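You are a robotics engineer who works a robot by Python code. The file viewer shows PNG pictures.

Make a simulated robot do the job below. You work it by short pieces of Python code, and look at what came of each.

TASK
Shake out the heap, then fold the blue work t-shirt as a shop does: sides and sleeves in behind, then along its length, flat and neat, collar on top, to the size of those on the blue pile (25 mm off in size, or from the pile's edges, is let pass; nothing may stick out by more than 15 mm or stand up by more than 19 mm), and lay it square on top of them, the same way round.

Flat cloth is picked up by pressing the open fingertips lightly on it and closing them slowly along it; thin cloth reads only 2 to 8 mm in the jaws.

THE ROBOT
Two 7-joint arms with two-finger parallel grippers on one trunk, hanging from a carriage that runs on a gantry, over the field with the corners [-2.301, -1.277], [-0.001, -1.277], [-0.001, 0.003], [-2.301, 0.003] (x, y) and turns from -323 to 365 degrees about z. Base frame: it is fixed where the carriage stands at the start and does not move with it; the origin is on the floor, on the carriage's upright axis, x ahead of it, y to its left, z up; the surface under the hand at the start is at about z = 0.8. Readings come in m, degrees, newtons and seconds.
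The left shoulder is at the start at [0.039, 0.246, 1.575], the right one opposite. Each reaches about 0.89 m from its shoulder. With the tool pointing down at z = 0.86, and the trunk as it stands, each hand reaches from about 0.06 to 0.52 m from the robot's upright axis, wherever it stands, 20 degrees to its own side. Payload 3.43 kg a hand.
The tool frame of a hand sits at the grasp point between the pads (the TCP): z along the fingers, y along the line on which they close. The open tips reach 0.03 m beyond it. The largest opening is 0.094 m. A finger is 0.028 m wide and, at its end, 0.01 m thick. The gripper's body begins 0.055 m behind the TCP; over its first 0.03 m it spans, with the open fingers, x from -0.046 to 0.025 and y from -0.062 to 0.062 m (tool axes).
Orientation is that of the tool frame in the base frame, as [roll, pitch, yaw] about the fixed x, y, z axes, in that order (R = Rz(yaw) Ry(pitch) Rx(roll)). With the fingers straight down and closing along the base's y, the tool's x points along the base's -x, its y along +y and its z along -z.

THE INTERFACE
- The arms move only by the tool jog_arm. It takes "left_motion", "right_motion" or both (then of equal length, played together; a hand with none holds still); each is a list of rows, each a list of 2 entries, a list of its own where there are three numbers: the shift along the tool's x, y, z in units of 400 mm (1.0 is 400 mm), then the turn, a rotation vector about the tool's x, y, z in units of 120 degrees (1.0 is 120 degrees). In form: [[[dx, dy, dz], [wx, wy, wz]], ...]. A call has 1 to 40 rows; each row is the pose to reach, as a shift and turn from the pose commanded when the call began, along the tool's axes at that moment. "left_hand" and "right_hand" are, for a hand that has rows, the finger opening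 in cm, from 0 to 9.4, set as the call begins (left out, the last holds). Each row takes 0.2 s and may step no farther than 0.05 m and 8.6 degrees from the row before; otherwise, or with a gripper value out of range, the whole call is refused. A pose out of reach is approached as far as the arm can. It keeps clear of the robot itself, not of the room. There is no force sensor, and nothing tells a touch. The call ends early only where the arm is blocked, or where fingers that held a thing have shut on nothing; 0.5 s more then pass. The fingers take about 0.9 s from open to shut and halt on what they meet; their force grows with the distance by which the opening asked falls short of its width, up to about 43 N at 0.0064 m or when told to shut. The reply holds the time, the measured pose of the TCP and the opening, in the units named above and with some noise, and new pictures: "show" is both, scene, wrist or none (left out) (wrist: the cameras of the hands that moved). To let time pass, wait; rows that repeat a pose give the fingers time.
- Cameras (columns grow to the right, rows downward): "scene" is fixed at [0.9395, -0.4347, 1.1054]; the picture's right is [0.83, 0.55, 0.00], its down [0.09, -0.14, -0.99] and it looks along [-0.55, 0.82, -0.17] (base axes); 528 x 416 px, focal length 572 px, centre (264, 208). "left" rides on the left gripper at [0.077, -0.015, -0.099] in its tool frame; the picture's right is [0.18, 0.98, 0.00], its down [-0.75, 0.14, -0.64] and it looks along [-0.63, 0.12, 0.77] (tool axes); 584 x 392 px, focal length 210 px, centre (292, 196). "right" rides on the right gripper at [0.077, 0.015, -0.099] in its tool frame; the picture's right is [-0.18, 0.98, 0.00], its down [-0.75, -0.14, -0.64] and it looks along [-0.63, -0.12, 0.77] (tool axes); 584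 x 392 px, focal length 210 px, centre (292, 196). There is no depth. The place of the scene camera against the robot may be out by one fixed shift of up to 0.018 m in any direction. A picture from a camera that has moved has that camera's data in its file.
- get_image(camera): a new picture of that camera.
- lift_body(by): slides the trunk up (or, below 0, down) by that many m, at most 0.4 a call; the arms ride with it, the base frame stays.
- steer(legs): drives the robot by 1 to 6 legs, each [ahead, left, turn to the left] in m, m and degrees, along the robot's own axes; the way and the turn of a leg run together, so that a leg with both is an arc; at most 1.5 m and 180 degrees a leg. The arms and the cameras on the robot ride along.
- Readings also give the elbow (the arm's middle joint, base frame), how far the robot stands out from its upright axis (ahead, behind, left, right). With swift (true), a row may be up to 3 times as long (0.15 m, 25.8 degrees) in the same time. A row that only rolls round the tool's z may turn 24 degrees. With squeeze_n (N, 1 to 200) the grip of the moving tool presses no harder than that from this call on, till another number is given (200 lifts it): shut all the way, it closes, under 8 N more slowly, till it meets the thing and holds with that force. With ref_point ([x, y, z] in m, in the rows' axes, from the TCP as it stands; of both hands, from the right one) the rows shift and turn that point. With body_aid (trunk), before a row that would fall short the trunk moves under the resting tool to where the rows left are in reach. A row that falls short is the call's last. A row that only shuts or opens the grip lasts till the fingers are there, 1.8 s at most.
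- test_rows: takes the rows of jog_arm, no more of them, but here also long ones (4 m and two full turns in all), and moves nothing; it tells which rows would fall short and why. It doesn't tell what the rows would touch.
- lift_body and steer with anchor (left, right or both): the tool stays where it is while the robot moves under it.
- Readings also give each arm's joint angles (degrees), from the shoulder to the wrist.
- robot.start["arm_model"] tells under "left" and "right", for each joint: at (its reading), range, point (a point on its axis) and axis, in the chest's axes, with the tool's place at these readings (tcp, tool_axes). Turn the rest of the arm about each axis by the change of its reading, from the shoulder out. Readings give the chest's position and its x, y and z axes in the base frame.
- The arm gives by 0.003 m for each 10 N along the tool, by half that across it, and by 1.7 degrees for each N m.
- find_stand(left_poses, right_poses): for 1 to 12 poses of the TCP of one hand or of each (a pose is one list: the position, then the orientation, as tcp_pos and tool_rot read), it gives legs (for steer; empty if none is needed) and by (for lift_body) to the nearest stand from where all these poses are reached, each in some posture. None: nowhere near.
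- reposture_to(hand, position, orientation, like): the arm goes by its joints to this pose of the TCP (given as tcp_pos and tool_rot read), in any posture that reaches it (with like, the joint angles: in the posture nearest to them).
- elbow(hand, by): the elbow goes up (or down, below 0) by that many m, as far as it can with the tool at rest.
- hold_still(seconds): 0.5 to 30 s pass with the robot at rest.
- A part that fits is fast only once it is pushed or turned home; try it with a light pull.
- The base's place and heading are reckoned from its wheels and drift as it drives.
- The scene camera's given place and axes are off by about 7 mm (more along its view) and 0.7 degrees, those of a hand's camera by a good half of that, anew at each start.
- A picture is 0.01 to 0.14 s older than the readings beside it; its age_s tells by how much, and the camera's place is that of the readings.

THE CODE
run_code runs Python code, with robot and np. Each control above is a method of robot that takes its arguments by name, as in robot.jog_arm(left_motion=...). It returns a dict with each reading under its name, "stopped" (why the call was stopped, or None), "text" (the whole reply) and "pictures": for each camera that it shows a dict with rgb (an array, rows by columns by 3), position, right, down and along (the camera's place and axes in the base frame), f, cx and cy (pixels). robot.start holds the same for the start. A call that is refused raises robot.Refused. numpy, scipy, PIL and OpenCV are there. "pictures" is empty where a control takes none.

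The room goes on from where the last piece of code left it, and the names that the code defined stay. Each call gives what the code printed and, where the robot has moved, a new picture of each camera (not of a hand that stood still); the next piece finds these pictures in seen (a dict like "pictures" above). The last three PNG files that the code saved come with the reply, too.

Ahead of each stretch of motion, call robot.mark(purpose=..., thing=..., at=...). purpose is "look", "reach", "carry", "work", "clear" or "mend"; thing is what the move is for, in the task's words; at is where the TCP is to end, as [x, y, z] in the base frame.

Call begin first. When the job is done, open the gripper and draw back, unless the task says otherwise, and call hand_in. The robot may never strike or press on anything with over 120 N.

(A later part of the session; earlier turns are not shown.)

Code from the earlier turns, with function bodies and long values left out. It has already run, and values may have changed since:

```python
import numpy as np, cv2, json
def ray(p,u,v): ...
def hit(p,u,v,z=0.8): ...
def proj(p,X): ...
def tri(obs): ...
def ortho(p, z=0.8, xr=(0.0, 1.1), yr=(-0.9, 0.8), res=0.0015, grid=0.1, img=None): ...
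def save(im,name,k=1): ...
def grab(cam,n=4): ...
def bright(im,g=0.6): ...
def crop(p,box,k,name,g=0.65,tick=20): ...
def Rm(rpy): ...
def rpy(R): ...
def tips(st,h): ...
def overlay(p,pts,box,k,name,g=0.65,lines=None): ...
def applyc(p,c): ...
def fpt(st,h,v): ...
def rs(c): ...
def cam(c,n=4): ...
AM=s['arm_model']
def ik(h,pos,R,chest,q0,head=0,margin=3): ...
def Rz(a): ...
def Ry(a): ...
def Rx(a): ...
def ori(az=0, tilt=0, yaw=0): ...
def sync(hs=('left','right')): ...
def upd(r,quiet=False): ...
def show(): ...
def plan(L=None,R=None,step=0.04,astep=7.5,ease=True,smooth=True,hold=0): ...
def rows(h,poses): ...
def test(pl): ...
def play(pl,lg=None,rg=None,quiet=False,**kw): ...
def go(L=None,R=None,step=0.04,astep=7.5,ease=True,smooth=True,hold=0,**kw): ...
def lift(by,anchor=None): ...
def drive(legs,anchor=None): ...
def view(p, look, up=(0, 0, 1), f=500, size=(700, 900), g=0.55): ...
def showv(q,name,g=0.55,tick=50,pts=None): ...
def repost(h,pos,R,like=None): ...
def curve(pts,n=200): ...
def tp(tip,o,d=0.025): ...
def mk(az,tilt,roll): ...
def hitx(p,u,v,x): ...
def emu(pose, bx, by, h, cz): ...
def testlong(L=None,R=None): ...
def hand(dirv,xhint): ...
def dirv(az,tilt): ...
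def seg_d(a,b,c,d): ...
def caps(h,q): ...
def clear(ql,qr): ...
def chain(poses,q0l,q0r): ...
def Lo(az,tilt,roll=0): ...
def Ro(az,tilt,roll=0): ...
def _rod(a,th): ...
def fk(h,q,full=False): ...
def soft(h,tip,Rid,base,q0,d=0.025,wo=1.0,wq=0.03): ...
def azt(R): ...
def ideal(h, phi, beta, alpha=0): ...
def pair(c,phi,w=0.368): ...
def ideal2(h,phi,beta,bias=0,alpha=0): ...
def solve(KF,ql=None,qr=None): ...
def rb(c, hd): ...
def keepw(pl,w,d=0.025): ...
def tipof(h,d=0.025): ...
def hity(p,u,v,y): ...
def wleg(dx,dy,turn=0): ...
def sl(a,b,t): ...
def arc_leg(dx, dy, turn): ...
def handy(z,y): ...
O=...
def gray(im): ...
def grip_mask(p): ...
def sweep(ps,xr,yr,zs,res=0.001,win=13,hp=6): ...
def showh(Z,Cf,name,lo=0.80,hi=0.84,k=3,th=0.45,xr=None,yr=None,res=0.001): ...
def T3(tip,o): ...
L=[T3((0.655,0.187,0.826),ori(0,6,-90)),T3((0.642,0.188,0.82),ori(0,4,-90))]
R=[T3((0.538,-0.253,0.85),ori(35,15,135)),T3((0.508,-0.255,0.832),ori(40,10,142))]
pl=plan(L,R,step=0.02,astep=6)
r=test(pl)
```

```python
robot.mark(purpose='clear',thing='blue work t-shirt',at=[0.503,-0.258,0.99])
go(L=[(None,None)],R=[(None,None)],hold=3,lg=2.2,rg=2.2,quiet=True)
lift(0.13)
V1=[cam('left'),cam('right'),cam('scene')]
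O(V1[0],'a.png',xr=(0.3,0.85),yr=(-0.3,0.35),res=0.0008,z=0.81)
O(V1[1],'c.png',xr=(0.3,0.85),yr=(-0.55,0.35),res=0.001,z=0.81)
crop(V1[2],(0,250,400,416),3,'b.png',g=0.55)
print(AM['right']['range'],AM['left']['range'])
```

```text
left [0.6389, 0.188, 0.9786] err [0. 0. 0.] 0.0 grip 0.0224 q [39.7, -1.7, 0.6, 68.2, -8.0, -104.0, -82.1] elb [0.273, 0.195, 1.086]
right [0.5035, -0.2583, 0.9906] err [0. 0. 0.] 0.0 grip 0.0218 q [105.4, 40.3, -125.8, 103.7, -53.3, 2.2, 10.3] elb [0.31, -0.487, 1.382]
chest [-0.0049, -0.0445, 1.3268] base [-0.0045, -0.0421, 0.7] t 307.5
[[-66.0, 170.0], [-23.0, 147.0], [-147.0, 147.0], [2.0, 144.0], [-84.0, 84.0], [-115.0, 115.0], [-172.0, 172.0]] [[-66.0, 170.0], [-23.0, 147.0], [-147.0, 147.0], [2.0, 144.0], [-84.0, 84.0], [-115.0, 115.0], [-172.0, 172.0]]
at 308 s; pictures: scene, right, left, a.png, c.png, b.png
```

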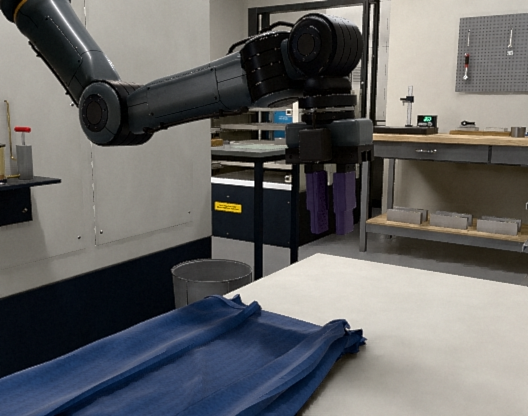

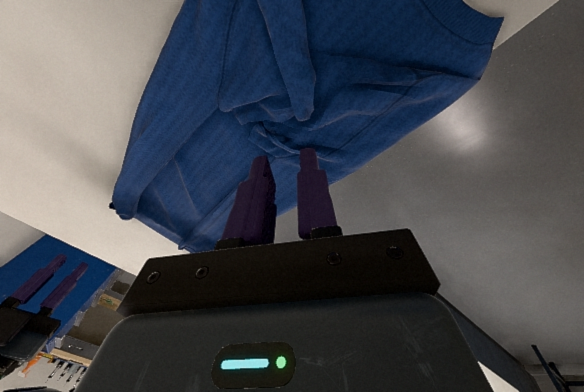

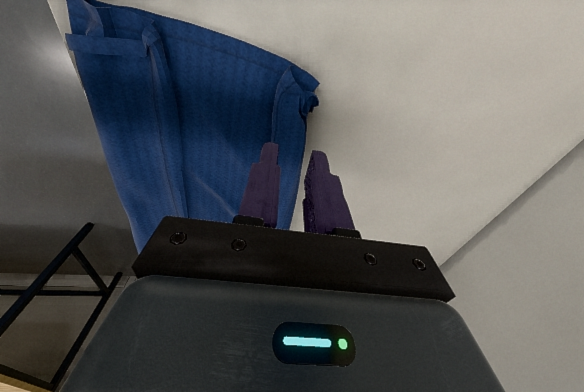

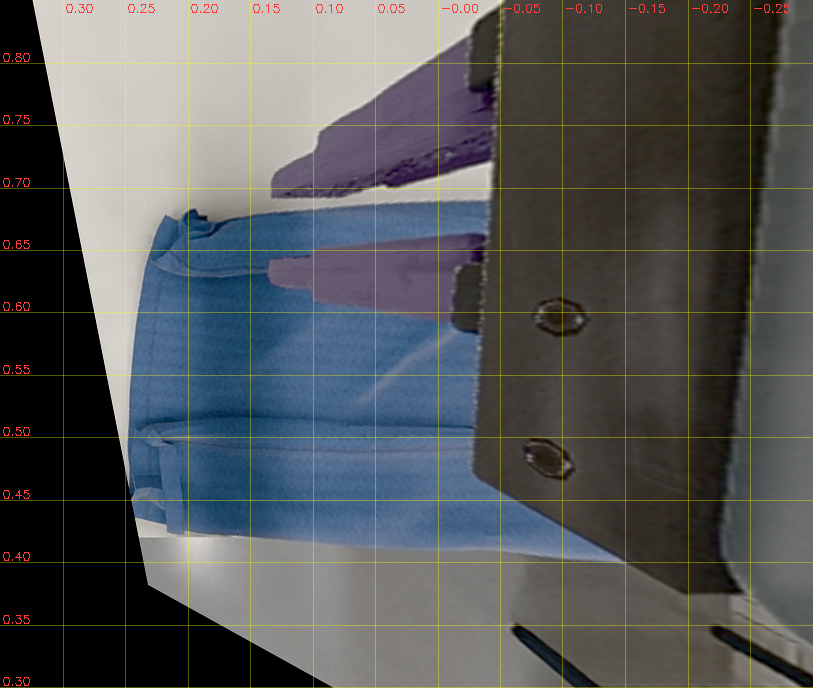

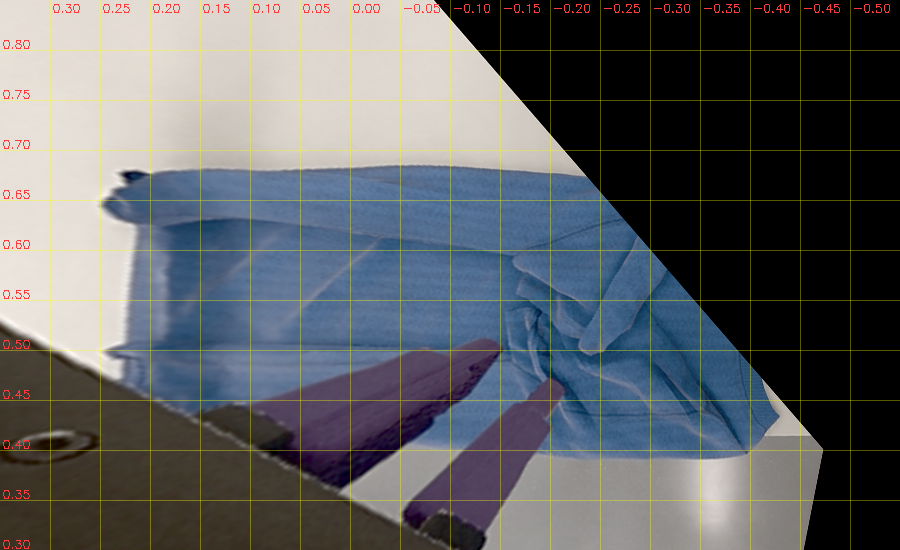

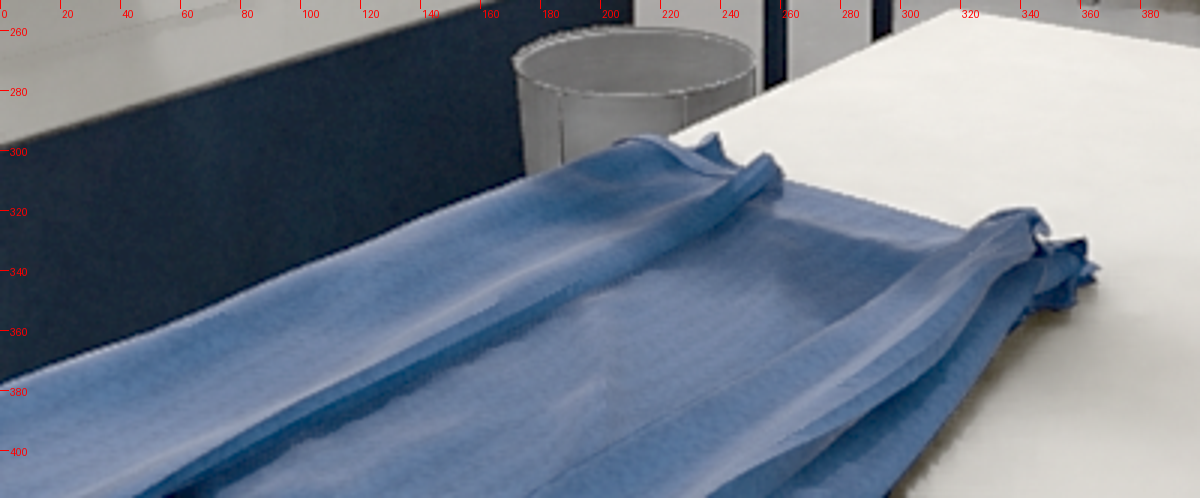

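```python
Z,Cf=sweep(V1,(0.38,0.72),(-0.1,0.28),np.arange(0.798,0.85,0.002))
showh(Z,Cf,'a.png',th=0.3,k=2)
q=view(V1[0],(0.64,0.19,0.815),up=(0,-1,0),f=1400,size=(800,800));showv(q,'b.png')
q=view(V1[2],(0.64,0.19,0.815),f=4000,size=(800,600));showv(q,'c.png')
```

```text
at 308 s; pictures: a.png, b.png, c.png
```

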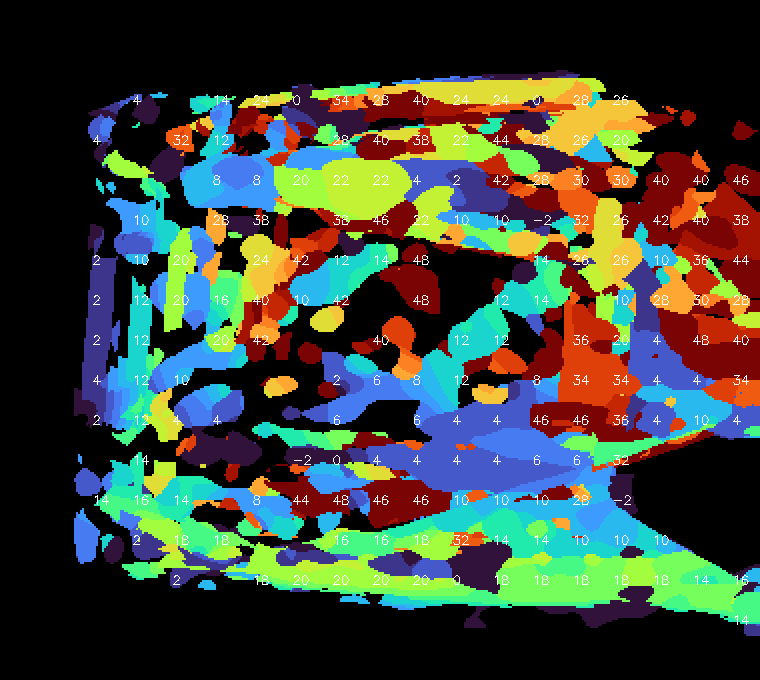

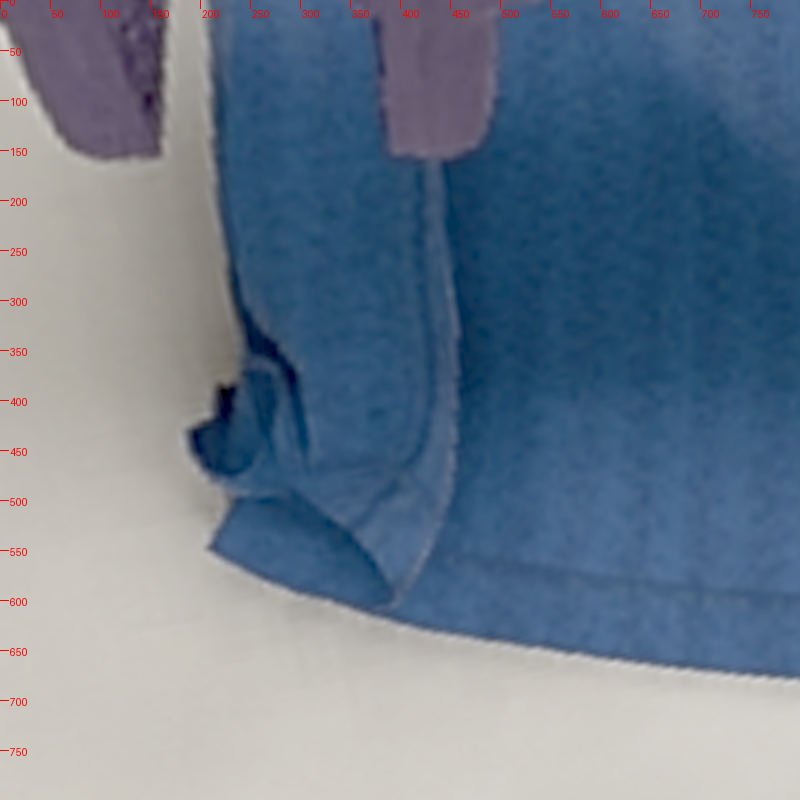

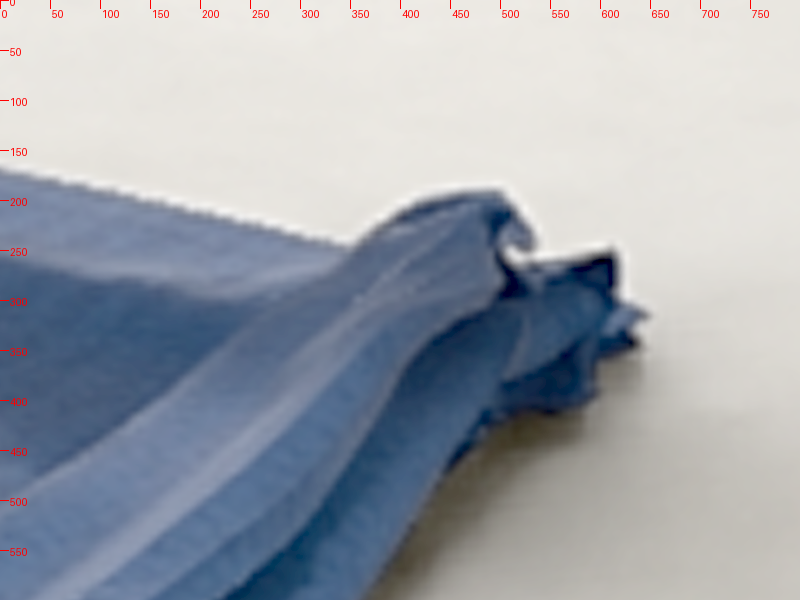

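```python
robot.mark(purpose='reach',thing='blue work t-shirt: shoulders',at=[0.64,-0.33,0.98])
L=[((0.57,0.17,0.975),ori(0,4,-80))]
R=[((0.635,-0.31,0.98),ori(0,2,180))]
pl=plan(L,R,step=0.03,astep=7)
r=test(pl)
if 'every row' in r['text']:
    play(pl)
    V2=[cam('left'),cam('right'),cam('scene')]
    O(V2[1],'c.png',xr=(0.3,0.8),yr=(-0.55,0.15),res=0.0007,z=0.81)
    O(V2[0],'b.png',xr=(0.3,0.8),yr=(-0.2,0.3),res=0.0007,z=0.81)
    Z,Cf=sweep([V1[0],V2[0]],(0.38,0.72),(-0.1,0.28),np.arange(0.798,0.85,0.001))
    showh(Z,Cf,'a.png',th=0.4,k=3)
```

```text
7 rows: every row is in reach
left [0.5705, 0.1695, 0.9757] err [ 0.5 -0.5  0.7] 0.3 grip 0.0224 q [27.7, -2.5, -2.4, 87.1, -4.1, -111.2, -73.8] elb [0.218, 0.188, 1.041]
right [0.6353, -0.3105, 0.981] err [ 0.3 -0.5  1. ] 0.2 grip 0.0218 q [97.0, 21.9, -126.9, 57.6, -61.7, 22.1, -49.3] elb [0.363, -0.39, 1.347]
chest [-0.0046, -0.0444, 1.3263] base [-0.0045, -0.042, 0.7] t 309.4
at 309 s; pictures: scene, right, left, c.png, b.png, a.png
```

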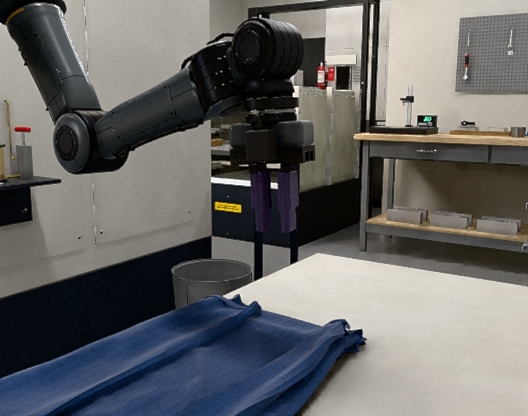

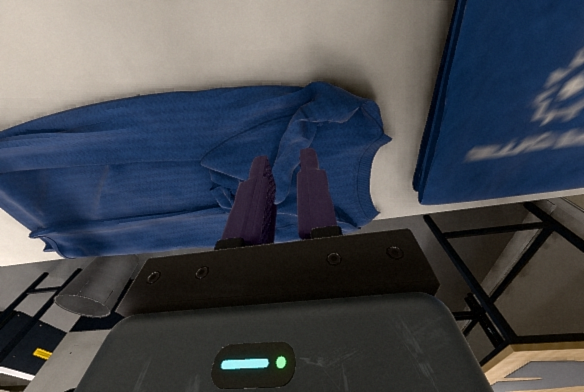

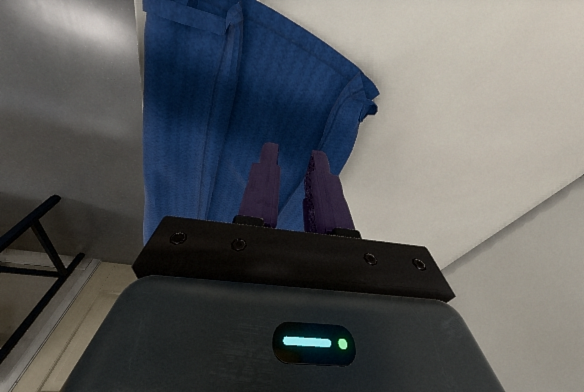

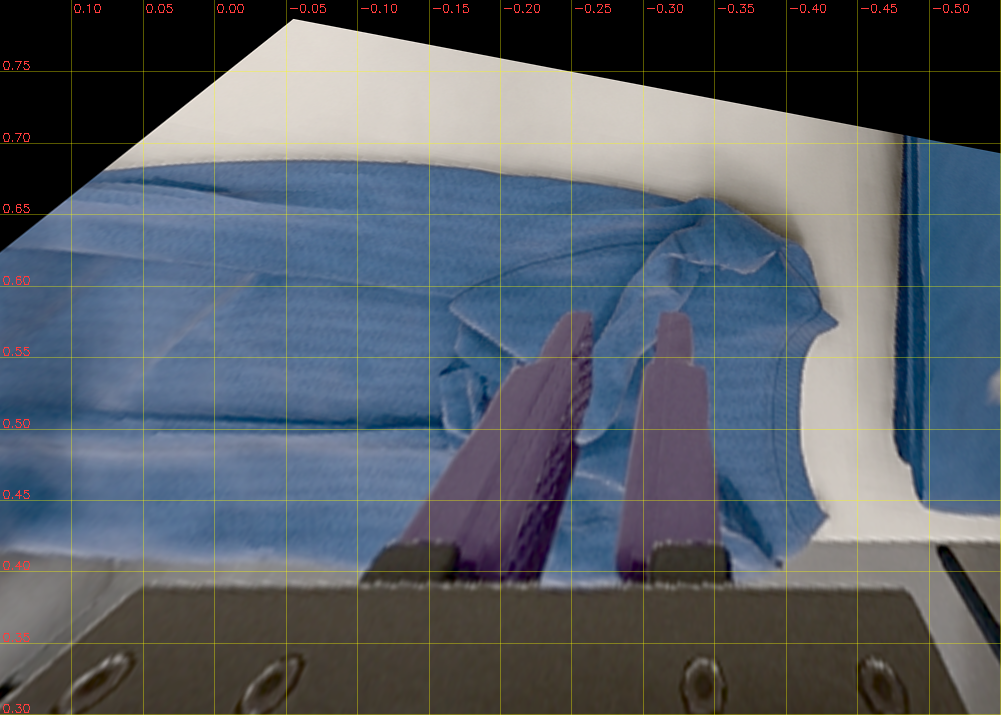

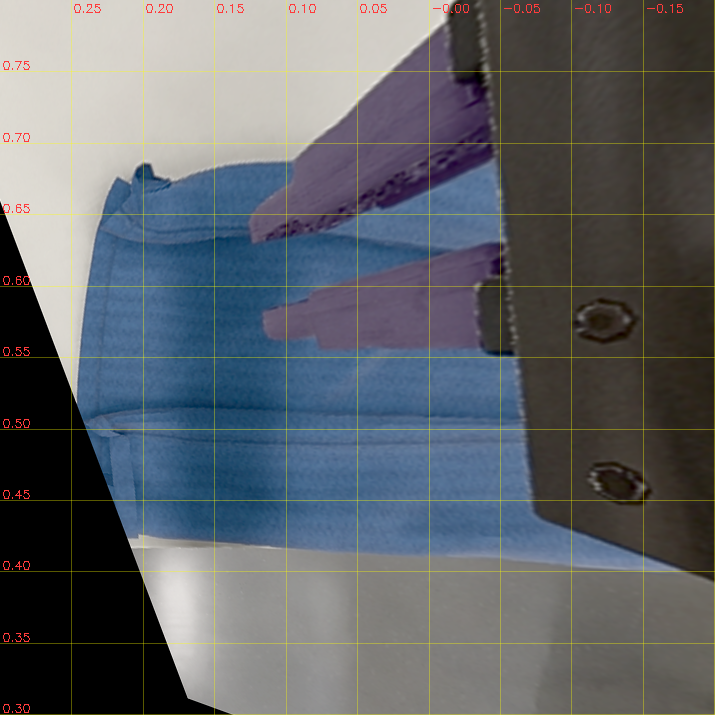

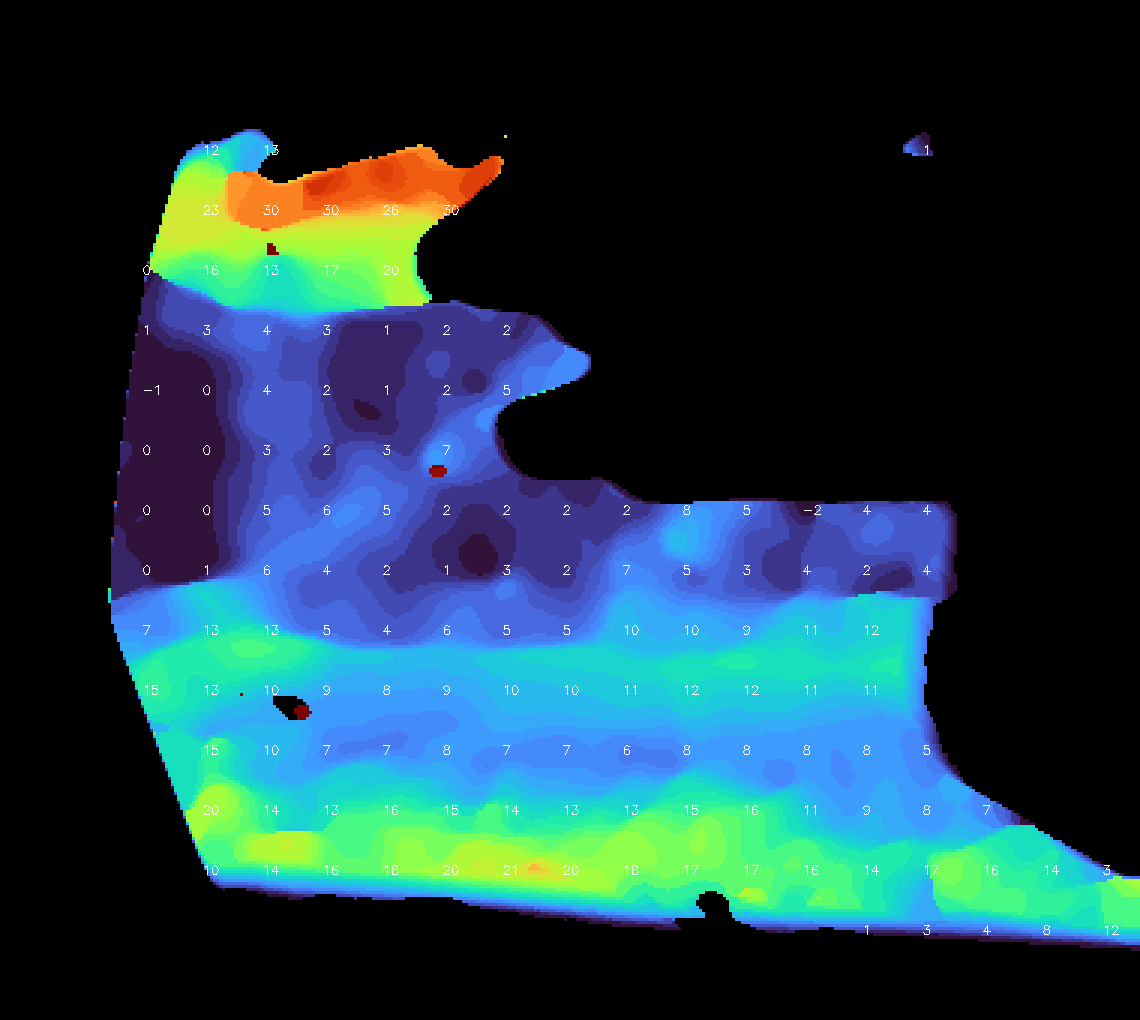

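```python
q=view(V2[1],(0.6,-0.32,0.815),up=(1,0,0),f=1100,size=(1000,800));showv(q,'a.png')
q=view(V2[1],(0.62,0.05,0.815),up=(0,0,1),f=1300,size=(1000,700));showv(q,'b.png')
Z,Cf=sweep([V1[1],V2[1]],(0.38,0.72),(-0.45,-0.05),np.arange(0.798,0.86,0.001))
showh(Z,Cf,'c.png',th=0.35,k=3,hi=0.85)
```

```text
at 309 s; pictures: a.png, b.png, c.png
```

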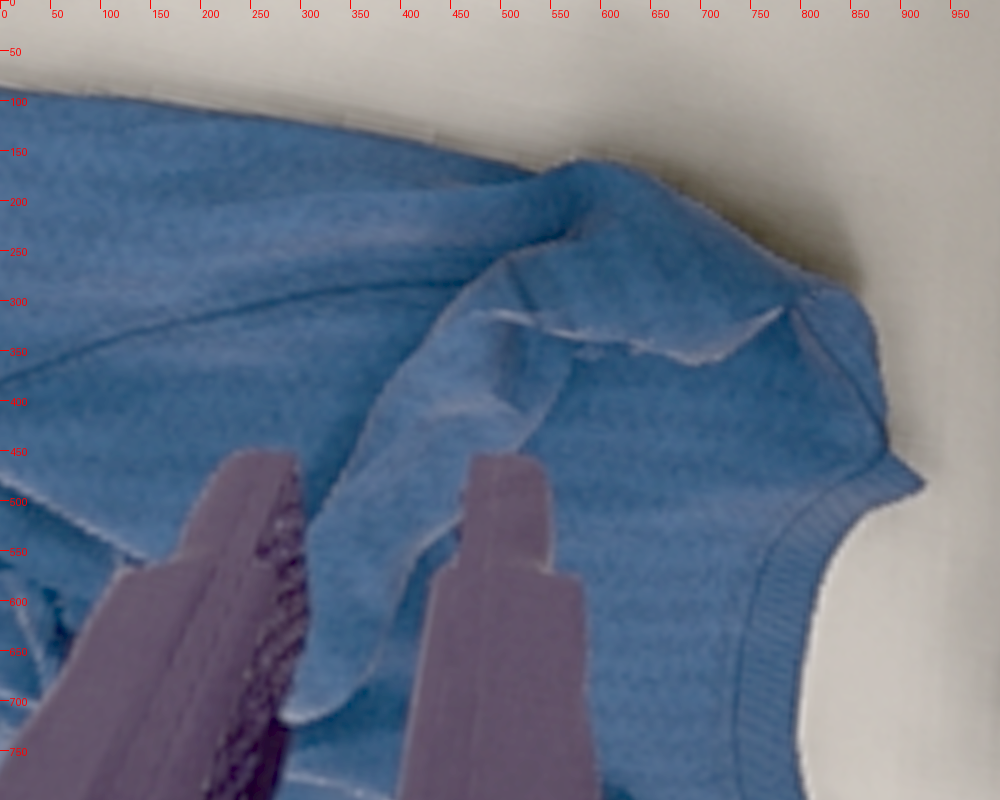

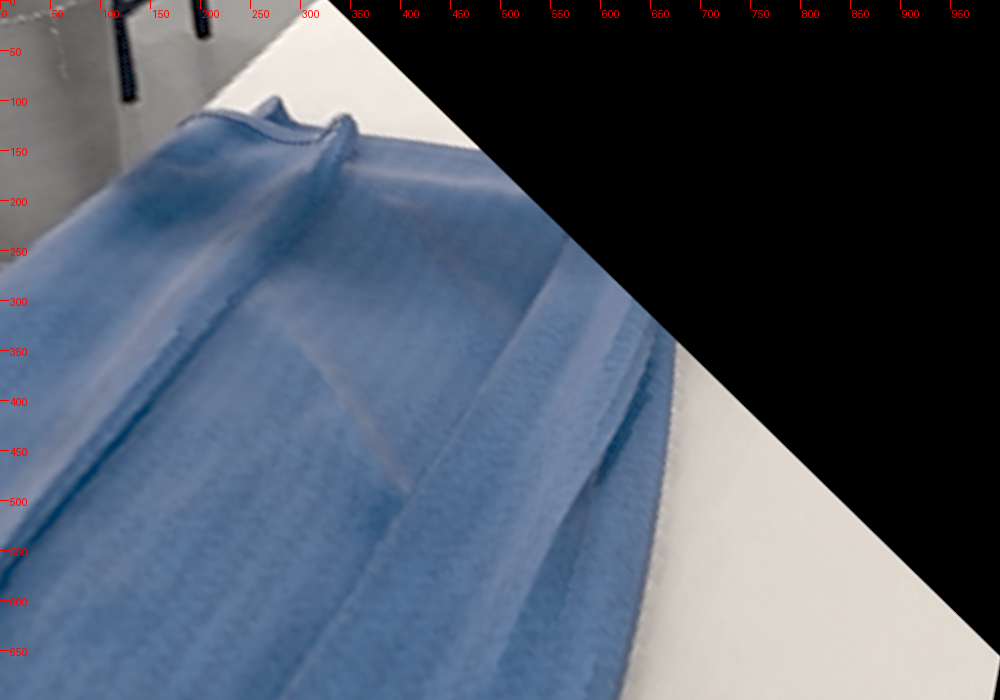

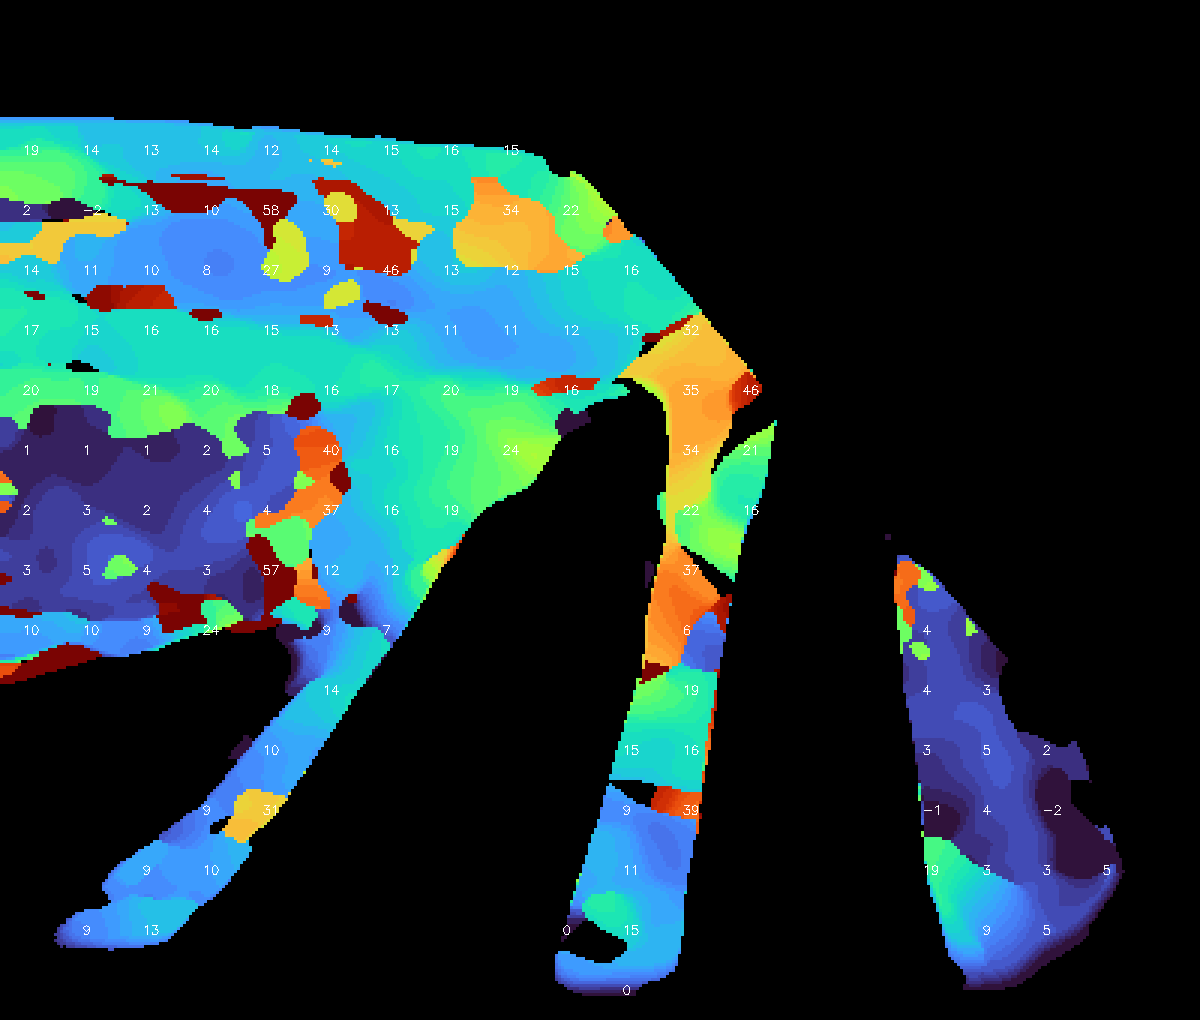

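```python
robot.mark(purpose='reach',thing='blue work t-shirt: pleats in the far flap',at=[0.61,-0.35,0.92])
L=[((0.628,0.172,0.905),ori(0,3,-90))]
R=[((0.60,-0.365,0.925),ori(0,2,180))]
pl=plan(L,R,step=0.03,astep=7)
r=test(pl)
if 'every row' in r['text']:
    play(pl,lg=2.8,rg=4.0)
    V3=[cam('left'),cam('right'),cam('scene')]
    O(V3[1],'b.png',xr=(0.38,0.72),yr=(-0.47,-0.1),res=0.0004,z=0.82,grid=0.02)
    O(V3[0],'c.png',xr=(0.5,0.72),yr=(0.0,0.28),res=0.0004,z=0.82,grid=0.02)
    Z,Cf=sweep([V2[1],V3[1]],(0.38,0.72),(-0.45,-0.05),np.arange(0.798,0.86,0.001),win=11)
    showh(Z,Cf,'a.png',th=0.35,k=3,hi=0.85)
```

```text
5 rows: every row is in reach
left [0.6282, 0.1717, 0.9054] err [ 0.2 -0.3  0.4] 0.2 grip 0.0286 q [36.3, -2.0, -1.2, 62.2, -8.3, -95.9, -80.3] elb [0.258, 0.192, 1.072]
right [0.6003, -0.3654, 0.9261] err [ 0.3 -0.4  1.1] 0.2 grip 0.0396 q [91.7, 31.6, -123.8, 63.8, -58.8, 14.1, -53.0] elb [0.342, -0.442, 1.318]
chest [-0.0048, -0.0445, 1.3265] base [-0.0045, -0.0421, 0.7] t 310.9
at 311 s; pictures: scene, right, left, b.png, c.png, a.png
```

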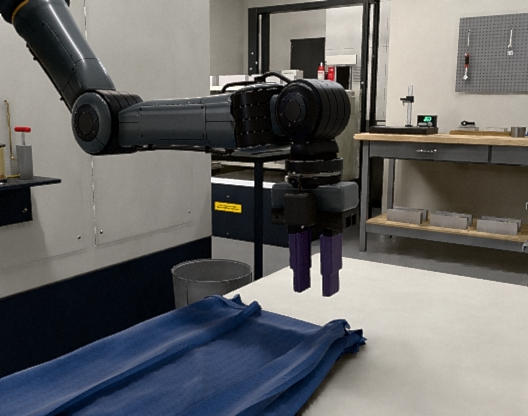

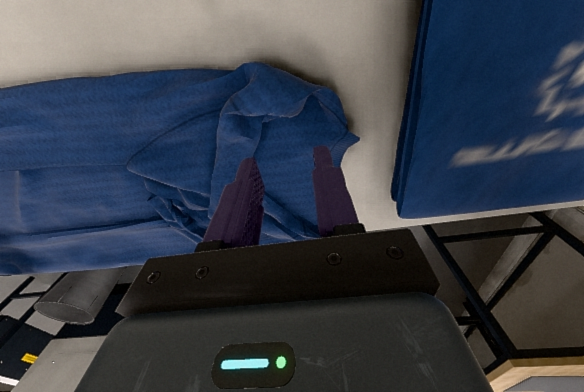

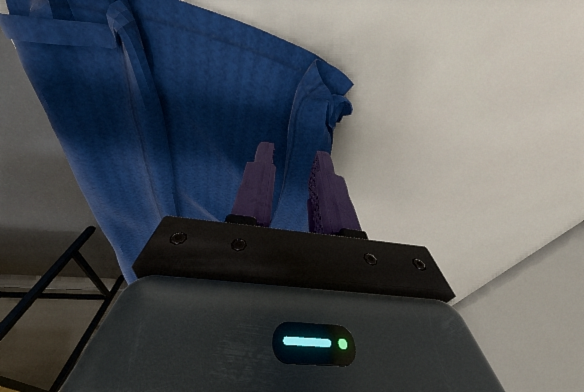

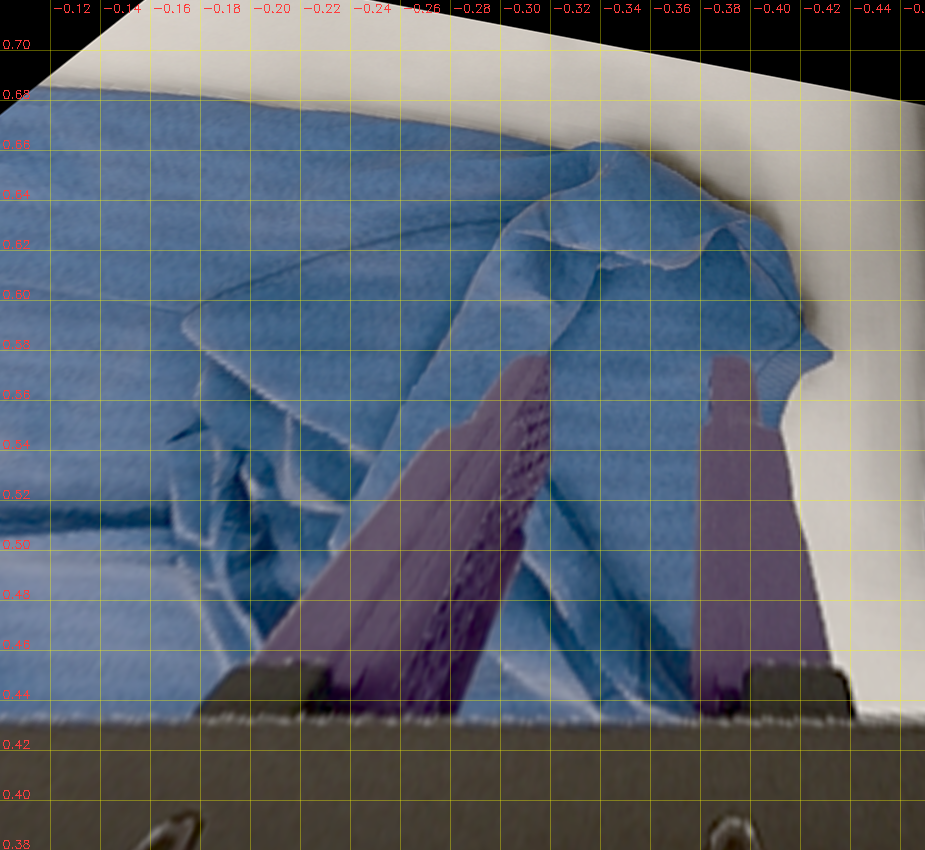

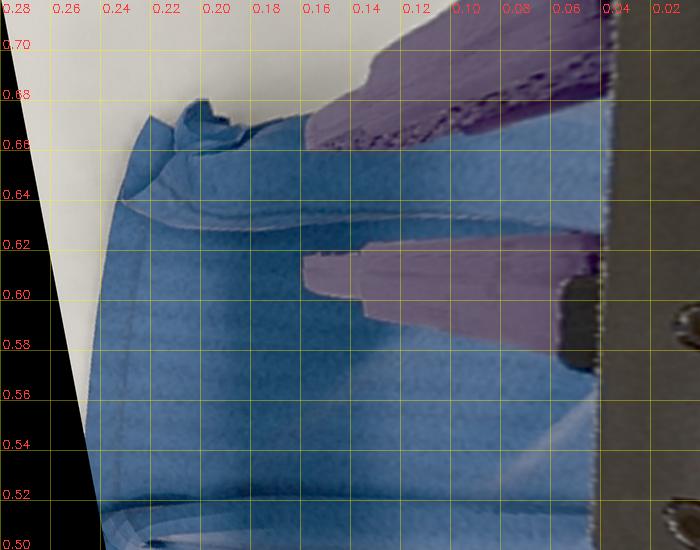

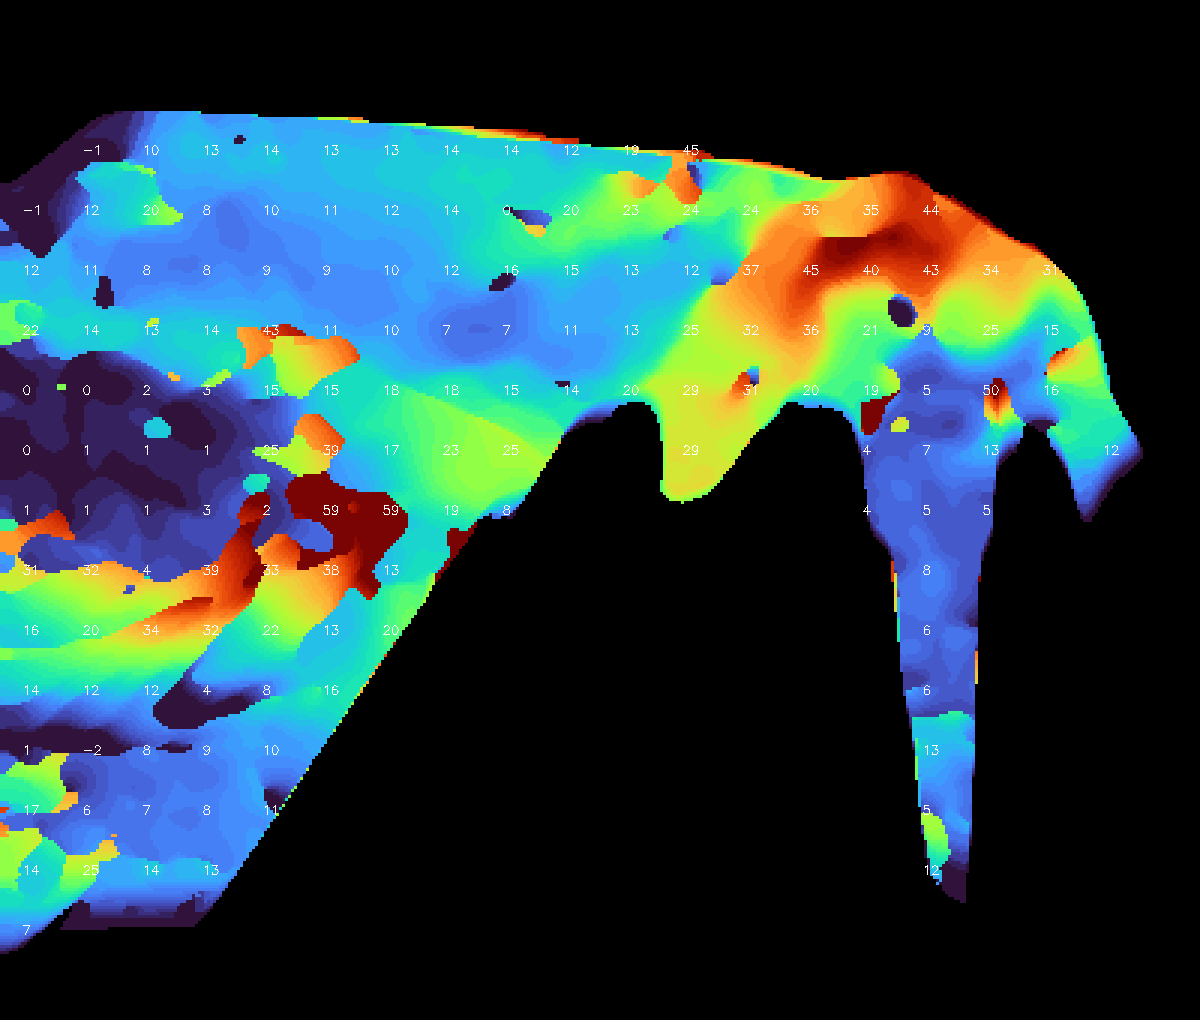

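```python
oL=ori(0,2,-90);oR=ori(0,2,180)
L=[T3((0.631,0.168,0.84),oL),T3((0.632,0.166,0.8085),oL)]
R=[T3((0.622,-0.327,0.865),oR),T3((0.626,-0.322,0.826),oR)]
pl=plan(L,R,step=0.02,astep=7)
r=test(pl)
if 'every row' in r['text']:
    play(pl,quiet=True)
    go(L=[(None,None)],R=[(None,None)],hold=1,lg=0,rg=0)
    pl_=cam('left');pr_=cam('right')
    crop(pl_,(150,0,450,240),3,'a.png',g=0.55);crop(pr_,(130,0,430,240),3,'b.png',g=0.55)
```

```text
6 rows: every row is in reach
left [0.6313, 0.166, 0.8398] err [0.3 0.  1.3] 0.1 grip 0.0022 q [38.2, -1.5, -3.3, 48.7, -7.8, -84.9, -79.3] elb [0.267, 0.194, 1.08]
right [0.6254, -0.3218, 0.8572] err [0.4 0.2 1.2] 0.5 grip 0.0033 q [81.4, 18.4, -125.2, 44.5, -54.3, 18.1, -53.8] elb [0.362, -0.369, 1.259]
chest [-0.0046, -0.0445, 1.3265] base [-0.0045, -0.0421, 0.7] t 317.9
at 318 s; pictures: scene, right, left, a.png, b.png
```

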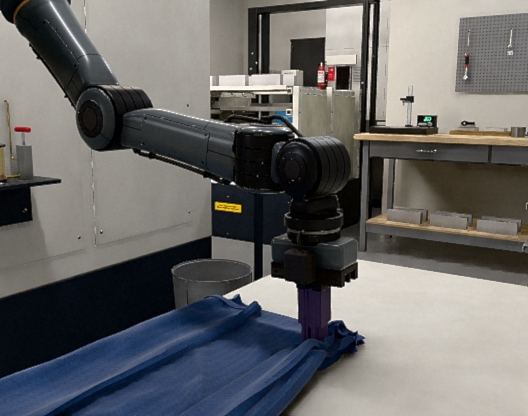

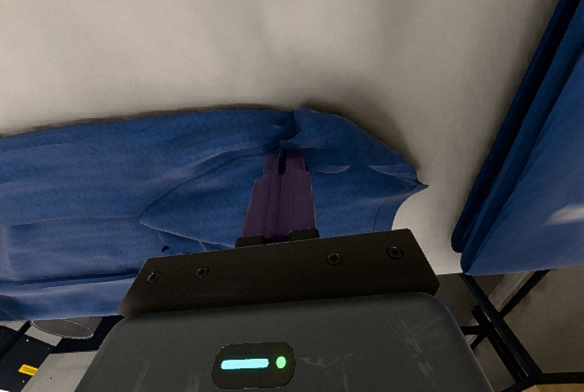

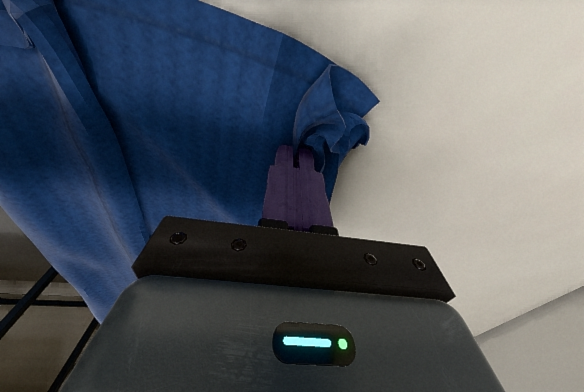

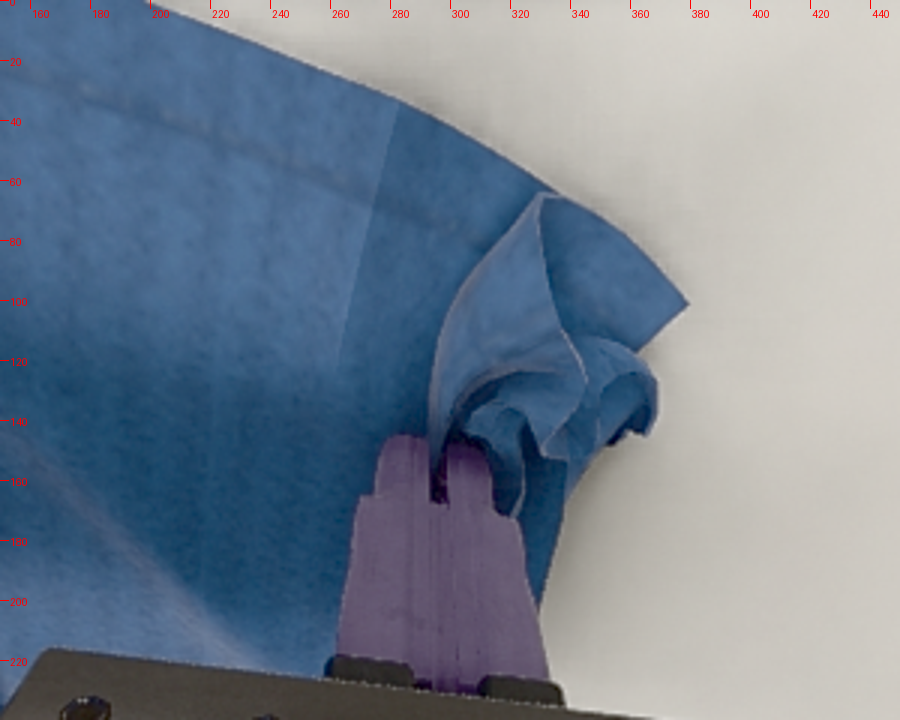

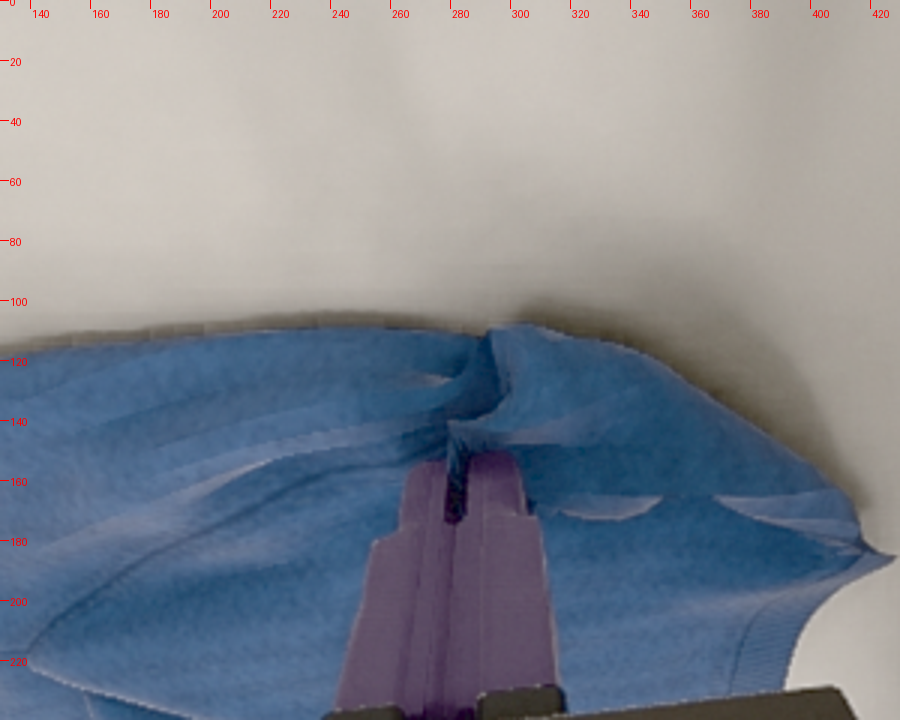

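```python
robot.mark(purpose='work',thing='blue work t-shirt: smooth the far flap',at=[0.64,-0.372,0.858])
L=[T3((0.622,0.167,0.82),oL),T3((0.604,0.169,0.82),oL)]
R=[T3((0.645,-0.345,0.85),oR),T3((0.666,-0.37,0.856),oR)]
pl=plan(L,R,step=0.012,astep=7)
r=test(pl)
if 'every row' in r['text']:
    play(pl)
    pl_=cam('left');pr_=cam('right');ps_=cam('scene')
    O(pr_,'b.png',xr=(0.45,0.75),yr=(-0.47,-0.05),res=0.0005,z=0.815,grid=0.02)
    O(pl_,'c.png',xr=(0.45,0.72),yr=(0.0,0.28),res=0.0005,z=0.815,grid=0.02)
    crop(ps_,(100,270,400,416),3.5,'a.png',g=0.55)
```

```text
8 rows: every row is in reach
left [0.6031, 0.1686, 0.8511] err [ 0.1 -0.4  1.1] 0.1 grip 0.0022 q [31.4, -1.5, -2.4, 61.5, -9.2, -90.8, -78.6] elb [0.236, 0.194, 1.054]
right [0.6651, -0.3692, 0.8869] err [0.1 0.8 0.9] 0.3 grip 0.0031 q [78.9, 9.7, -139.7, 19.8, -52.1, 40.1, -58.7] elb [0.365, -0.324, 1.239]
chest [-0.0047, -0.0443, 1.3271] base [-0.0045, -0.0421, 0.7] t 319.9
at 320 s; pictures: scene, right, left, b.png, c.png, a.png
```

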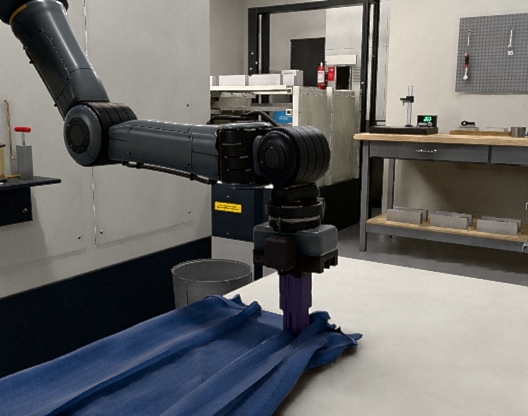

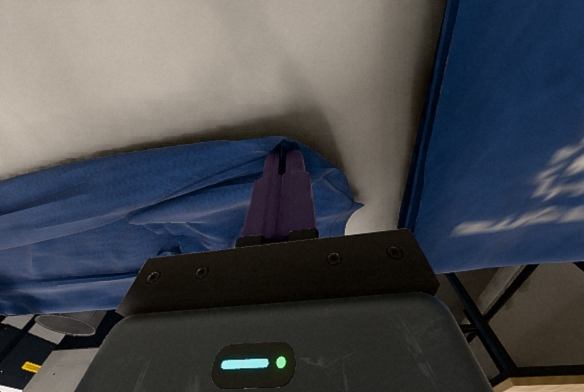

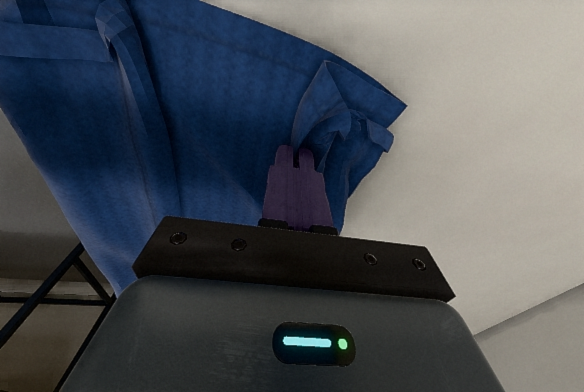

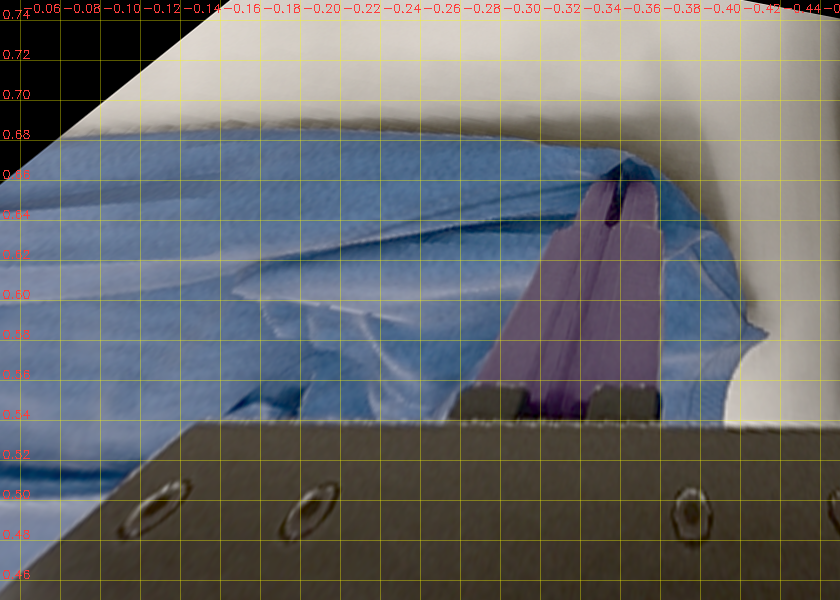

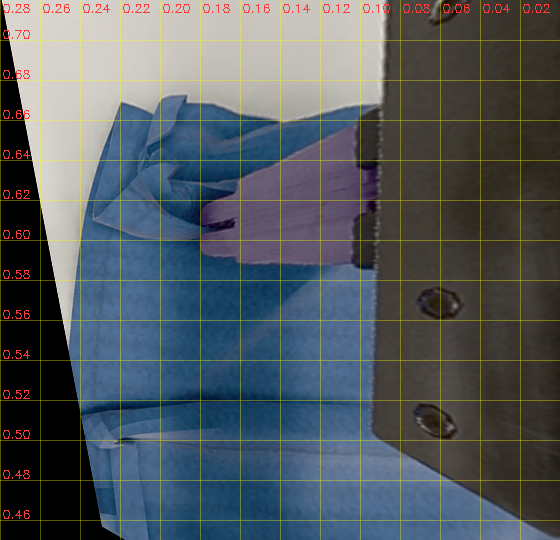

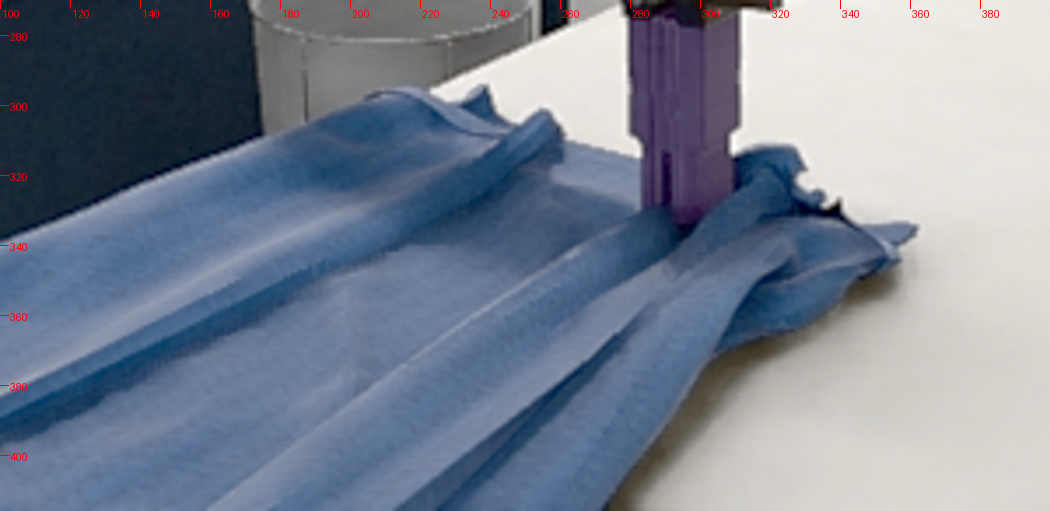

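```python
L=[T3((0.594,0.171,0.818),oL),T3((0.584,0.173,0.813),oL)]
R=[T3((0.668,-0.384,0.845),ori(0,3,180)),T3((0.648,-0.386,0.823),ori(0,3,180))]
pl=plan(L,R,step=0.012,astep=7)
r=test(pl)
if 'every row' in r['text']:
    play(pl)
    pl_=cam('left');pr_=cam('right');ps_=cam('scene')
    O(pr_,'b.png',xr=(0.45,0.75),yr=(-0.48,-0.05),res=0.0005,z=0.815,grid=0.05)
    O(pl_,'c.png',xr=(0.45,0.72),yr=(0.0,0.28),res=0.0005,z=0.815,grid=0.05)
    crop(ps_,(100,270,400,416),3.5,'a.png',g=0.55)
```

```text
6 rows: every row is in reach
left [0.5837, 0.1727, 0.8442] err [ 0.7 -0.3  1.2] 0.1 grip 0.0022 q [27.3, -1.2, -1.9, 66.6, -9.8, -91.9, -78.5] elb [0.216, 0.196, 1.041]
right [0.6467, -0.3857, 0.854] err [0.3 0.3 1. ] 0.4 grip 0.0031 q [76.4, 15.7, -126.6, 25.1, -54.2, 26.8, -65.4] elb [0.358, -0.354, 1.231]
chest [-0.0045, -0.0443, 1.3272] base [-0.0045, -0.042, 0.7] t 322.0
at 322 s; pictures: scene, right, left, b.png, c.png, a.png
```

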